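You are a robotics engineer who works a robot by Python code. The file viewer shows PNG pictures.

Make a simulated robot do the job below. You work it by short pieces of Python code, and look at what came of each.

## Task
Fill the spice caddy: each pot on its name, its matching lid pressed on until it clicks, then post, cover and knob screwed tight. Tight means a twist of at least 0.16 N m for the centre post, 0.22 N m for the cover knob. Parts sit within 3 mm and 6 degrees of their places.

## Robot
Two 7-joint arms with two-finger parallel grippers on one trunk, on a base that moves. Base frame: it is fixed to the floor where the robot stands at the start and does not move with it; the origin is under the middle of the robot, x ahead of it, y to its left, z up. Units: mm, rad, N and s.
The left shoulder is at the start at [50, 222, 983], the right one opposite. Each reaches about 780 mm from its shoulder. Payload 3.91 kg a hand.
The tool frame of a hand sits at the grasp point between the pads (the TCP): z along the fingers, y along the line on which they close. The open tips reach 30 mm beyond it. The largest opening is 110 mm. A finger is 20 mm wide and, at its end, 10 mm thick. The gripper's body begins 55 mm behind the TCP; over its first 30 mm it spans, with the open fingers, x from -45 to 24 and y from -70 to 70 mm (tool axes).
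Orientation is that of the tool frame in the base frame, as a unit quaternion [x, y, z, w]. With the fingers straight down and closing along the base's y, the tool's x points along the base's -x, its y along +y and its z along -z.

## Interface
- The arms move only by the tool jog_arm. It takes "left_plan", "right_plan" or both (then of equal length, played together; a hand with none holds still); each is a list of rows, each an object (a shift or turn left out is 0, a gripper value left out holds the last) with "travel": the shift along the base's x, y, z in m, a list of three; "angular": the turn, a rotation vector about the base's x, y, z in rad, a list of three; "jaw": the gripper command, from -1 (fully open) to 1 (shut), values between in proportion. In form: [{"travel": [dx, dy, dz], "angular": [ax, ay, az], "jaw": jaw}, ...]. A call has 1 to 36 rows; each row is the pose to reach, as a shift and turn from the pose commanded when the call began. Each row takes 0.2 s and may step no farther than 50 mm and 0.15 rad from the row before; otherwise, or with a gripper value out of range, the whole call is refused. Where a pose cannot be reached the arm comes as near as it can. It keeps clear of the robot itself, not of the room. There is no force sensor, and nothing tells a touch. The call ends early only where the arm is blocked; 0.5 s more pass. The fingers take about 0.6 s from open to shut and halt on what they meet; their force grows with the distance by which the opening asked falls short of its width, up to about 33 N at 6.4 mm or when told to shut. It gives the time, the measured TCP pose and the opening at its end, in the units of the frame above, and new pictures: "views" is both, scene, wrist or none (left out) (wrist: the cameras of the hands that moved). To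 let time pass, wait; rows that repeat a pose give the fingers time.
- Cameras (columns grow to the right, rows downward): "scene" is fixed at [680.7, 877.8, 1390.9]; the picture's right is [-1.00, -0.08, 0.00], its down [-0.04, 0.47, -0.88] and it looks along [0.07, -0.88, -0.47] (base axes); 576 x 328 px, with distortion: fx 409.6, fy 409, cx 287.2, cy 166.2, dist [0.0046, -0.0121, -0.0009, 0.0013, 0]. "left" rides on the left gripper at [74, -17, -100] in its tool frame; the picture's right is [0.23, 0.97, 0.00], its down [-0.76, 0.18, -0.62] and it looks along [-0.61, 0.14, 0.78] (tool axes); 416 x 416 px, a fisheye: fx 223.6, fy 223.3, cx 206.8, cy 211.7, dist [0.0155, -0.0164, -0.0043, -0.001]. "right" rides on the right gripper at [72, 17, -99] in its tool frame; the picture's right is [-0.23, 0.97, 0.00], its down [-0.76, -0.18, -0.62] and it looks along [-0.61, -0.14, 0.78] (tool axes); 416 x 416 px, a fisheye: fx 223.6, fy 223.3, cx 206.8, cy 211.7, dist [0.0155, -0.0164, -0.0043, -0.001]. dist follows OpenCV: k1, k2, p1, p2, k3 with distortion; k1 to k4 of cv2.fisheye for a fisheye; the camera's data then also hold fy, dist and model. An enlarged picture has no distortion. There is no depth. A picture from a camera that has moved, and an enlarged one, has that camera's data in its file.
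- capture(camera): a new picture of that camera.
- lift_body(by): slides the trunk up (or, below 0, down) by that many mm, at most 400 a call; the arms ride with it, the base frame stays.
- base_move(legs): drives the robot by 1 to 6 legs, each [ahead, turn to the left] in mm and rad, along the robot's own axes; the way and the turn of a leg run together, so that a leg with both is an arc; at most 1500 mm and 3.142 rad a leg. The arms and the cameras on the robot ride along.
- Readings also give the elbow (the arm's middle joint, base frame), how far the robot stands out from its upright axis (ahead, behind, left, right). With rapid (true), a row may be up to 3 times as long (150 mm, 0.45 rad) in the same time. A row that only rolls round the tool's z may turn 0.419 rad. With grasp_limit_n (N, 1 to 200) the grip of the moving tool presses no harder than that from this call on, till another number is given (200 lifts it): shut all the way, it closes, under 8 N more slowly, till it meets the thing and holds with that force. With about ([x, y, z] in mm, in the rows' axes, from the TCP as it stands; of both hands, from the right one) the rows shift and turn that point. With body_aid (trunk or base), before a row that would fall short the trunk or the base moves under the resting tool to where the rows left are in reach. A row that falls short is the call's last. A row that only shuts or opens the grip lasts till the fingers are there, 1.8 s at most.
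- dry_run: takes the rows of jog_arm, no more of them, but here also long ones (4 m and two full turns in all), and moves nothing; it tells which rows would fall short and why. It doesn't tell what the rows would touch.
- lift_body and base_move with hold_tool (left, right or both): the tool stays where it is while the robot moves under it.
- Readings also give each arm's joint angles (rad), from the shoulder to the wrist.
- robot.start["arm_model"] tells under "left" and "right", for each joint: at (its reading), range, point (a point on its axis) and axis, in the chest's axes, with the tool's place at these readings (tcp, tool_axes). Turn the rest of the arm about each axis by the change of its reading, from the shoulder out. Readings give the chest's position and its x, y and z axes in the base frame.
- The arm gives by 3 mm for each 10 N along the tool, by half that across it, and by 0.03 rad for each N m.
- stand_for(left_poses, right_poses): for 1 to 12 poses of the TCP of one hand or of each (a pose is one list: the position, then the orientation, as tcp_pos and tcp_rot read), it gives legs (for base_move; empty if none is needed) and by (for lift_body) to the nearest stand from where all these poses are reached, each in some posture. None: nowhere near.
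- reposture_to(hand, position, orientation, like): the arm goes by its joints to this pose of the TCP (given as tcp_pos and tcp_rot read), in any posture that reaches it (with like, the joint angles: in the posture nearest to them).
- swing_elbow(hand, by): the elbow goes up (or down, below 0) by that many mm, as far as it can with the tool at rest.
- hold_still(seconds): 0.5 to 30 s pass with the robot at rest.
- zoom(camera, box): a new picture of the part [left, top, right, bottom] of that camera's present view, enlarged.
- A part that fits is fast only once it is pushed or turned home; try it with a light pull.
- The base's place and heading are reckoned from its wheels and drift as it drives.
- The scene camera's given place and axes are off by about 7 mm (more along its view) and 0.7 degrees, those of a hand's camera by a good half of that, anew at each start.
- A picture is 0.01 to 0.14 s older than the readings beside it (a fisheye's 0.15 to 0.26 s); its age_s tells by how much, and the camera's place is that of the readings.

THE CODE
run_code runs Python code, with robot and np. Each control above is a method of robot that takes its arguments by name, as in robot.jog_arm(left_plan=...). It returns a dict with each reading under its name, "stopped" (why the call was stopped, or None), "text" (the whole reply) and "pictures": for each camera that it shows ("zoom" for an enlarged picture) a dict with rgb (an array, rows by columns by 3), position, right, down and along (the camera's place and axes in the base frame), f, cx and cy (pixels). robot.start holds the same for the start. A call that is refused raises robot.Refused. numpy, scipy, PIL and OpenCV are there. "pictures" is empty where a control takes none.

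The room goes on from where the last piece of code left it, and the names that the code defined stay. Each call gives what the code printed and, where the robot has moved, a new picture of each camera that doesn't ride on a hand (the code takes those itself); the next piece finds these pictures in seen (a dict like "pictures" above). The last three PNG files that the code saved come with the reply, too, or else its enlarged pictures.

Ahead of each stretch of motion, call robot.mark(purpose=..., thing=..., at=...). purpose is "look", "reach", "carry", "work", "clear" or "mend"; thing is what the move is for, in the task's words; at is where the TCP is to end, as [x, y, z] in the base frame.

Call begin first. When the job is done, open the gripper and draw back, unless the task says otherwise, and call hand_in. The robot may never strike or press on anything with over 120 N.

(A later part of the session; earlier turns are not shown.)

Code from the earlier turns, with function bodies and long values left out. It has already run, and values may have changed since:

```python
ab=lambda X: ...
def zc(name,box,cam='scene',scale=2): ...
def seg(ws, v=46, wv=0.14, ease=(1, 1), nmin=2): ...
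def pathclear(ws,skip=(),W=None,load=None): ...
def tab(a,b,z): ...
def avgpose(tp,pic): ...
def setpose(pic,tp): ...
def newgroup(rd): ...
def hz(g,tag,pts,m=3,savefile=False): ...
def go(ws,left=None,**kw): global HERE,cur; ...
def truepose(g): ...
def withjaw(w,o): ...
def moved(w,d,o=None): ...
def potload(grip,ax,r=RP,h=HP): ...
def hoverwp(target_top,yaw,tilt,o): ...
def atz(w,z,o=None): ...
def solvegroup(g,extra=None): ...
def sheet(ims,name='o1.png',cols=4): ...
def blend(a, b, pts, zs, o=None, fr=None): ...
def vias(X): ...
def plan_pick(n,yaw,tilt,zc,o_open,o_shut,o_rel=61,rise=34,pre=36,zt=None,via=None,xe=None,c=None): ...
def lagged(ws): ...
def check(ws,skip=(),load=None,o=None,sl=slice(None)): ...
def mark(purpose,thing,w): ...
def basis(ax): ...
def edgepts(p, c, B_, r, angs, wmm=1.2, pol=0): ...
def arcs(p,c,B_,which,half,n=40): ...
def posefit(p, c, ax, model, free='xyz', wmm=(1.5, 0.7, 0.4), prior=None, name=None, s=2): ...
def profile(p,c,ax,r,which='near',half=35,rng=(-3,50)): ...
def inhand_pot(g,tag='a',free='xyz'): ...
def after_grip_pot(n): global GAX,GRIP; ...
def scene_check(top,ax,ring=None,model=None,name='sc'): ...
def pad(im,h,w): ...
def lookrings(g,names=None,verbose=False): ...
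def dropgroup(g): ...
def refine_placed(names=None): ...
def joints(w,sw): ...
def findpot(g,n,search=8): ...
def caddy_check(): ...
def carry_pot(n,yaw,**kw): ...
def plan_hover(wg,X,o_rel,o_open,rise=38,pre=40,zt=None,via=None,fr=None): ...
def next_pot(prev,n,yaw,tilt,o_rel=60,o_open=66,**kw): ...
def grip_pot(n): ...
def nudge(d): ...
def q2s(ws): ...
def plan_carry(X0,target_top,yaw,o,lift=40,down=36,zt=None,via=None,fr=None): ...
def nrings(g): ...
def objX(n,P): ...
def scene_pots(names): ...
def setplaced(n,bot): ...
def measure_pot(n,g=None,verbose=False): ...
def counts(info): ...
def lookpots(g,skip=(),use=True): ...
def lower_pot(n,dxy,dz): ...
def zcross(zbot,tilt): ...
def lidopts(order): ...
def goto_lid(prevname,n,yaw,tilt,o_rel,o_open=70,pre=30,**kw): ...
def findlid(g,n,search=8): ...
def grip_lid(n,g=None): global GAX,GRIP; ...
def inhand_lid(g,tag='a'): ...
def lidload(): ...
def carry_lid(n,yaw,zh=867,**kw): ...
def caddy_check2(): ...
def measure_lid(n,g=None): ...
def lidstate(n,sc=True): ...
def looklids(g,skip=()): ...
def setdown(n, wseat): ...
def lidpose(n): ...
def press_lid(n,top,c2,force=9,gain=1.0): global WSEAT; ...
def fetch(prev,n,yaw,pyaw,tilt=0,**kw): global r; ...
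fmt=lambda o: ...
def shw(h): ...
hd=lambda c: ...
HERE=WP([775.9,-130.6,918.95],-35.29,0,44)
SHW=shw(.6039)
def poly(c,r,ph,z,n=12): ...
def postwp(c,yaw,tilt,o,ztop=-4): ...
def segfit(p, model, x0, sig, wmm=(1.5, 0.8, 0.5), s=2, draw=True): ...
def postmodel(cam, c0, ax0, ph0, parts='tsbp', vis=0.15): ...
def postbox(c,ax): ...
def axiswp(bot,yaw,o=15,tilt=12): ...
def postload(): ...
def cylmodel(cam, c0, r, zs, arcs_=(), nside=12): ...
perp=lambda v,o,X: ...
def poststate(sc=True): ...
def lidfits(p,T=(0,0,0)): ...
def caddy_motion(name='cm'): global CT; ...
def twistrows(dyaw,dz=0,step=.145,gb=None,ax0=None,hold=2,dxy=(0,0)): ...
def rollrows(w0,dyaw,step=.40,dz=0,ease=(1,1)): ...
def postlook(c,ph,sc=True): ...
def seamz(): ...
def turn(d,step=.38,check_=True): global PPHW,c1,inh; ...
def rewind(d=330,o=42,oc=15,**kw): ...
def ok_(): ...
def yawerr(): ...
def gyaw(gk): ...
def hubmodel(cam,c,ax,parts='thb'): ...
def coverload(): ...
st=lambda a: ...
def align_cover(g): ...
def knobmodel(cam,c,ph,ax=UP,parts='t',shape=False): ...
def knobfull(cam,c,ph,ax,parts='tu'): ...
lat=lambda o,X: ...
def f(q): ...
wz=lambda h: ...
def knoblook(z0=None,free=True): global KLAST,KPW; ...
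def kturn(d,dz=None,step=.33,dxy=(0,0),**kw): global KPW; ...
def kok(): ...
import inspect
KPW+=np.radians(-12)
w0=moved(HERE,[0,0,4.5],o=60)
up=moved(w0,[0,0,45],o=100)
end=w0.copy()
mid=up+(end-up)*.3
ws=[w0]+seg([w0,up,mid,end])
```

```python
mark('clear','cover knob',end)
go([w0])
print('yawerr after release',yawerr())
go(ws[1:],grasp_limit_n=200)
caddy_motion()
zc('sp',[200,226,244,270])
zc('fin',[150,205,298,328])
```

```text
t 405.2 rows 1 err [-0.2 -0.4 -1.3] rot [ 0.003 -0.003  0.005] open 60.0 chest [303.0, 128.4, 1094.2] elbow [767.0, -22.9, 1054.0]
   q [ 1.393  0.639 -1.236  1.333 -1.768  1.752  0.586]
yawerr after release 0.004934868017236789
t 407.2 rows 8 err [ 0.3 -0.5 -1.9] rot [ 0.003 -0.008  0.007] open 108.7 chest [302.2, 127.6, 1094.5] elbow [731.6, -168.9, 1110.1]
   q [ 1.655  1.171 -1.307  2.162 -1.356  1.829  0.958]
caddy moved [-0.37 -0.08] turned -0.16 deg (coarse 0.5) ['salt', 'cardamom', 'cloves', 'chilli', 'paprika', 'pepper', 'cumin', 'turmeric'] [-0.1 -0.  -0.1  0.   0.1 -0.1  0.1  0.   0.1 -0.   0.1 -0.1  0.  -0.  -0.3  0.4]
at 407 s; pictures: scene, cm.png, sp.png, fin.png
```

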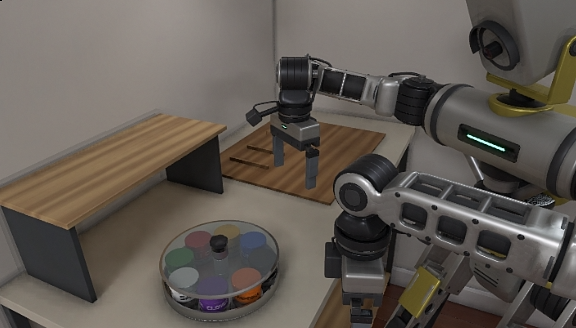

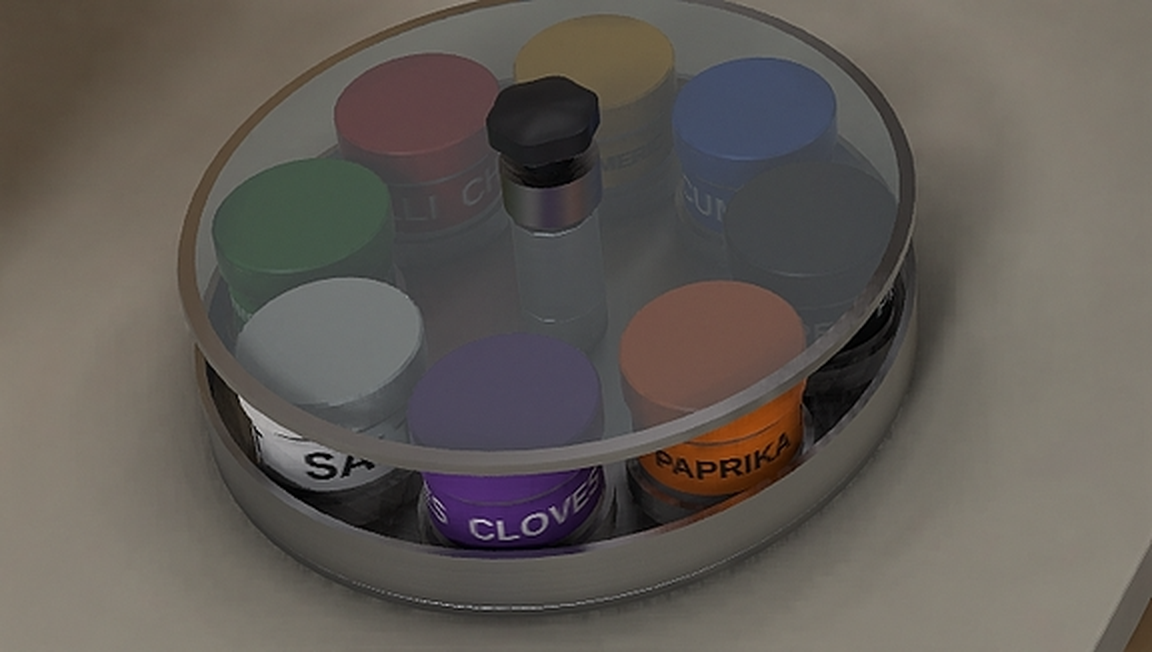

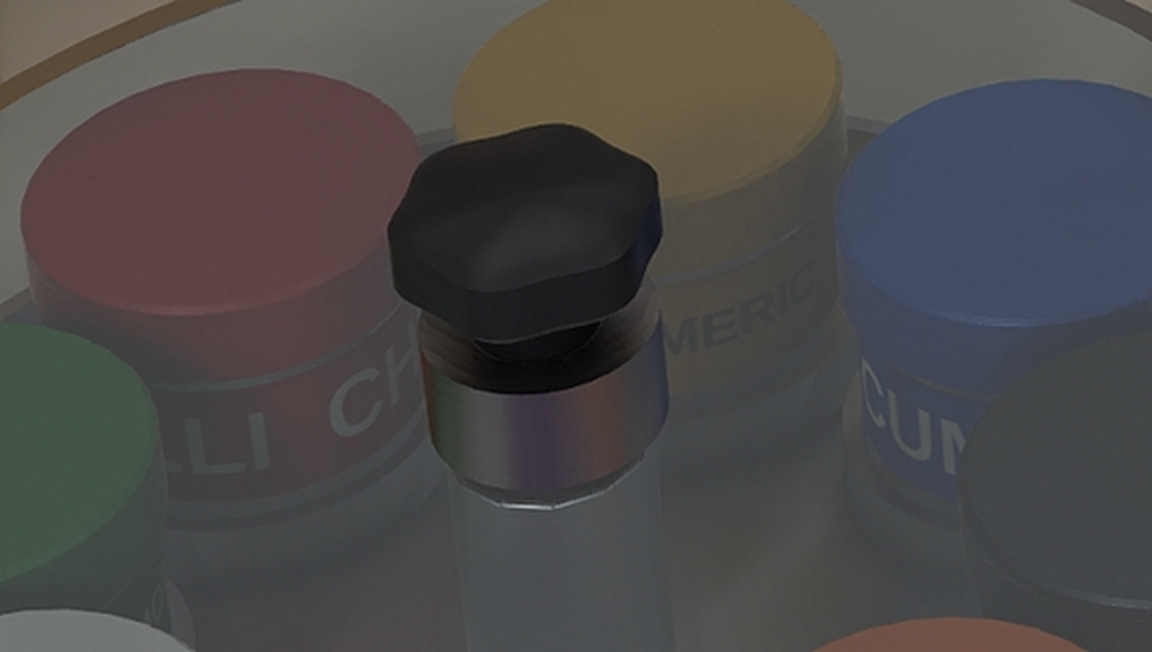

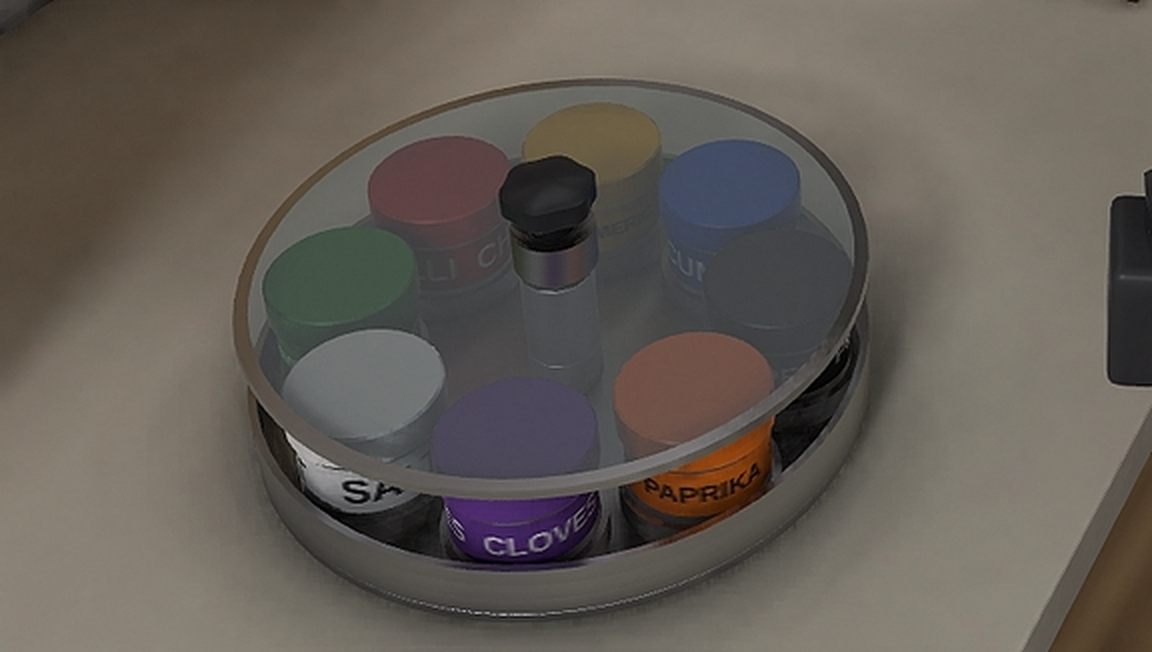

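Request:
hand_in()

```text
Handed in.
```

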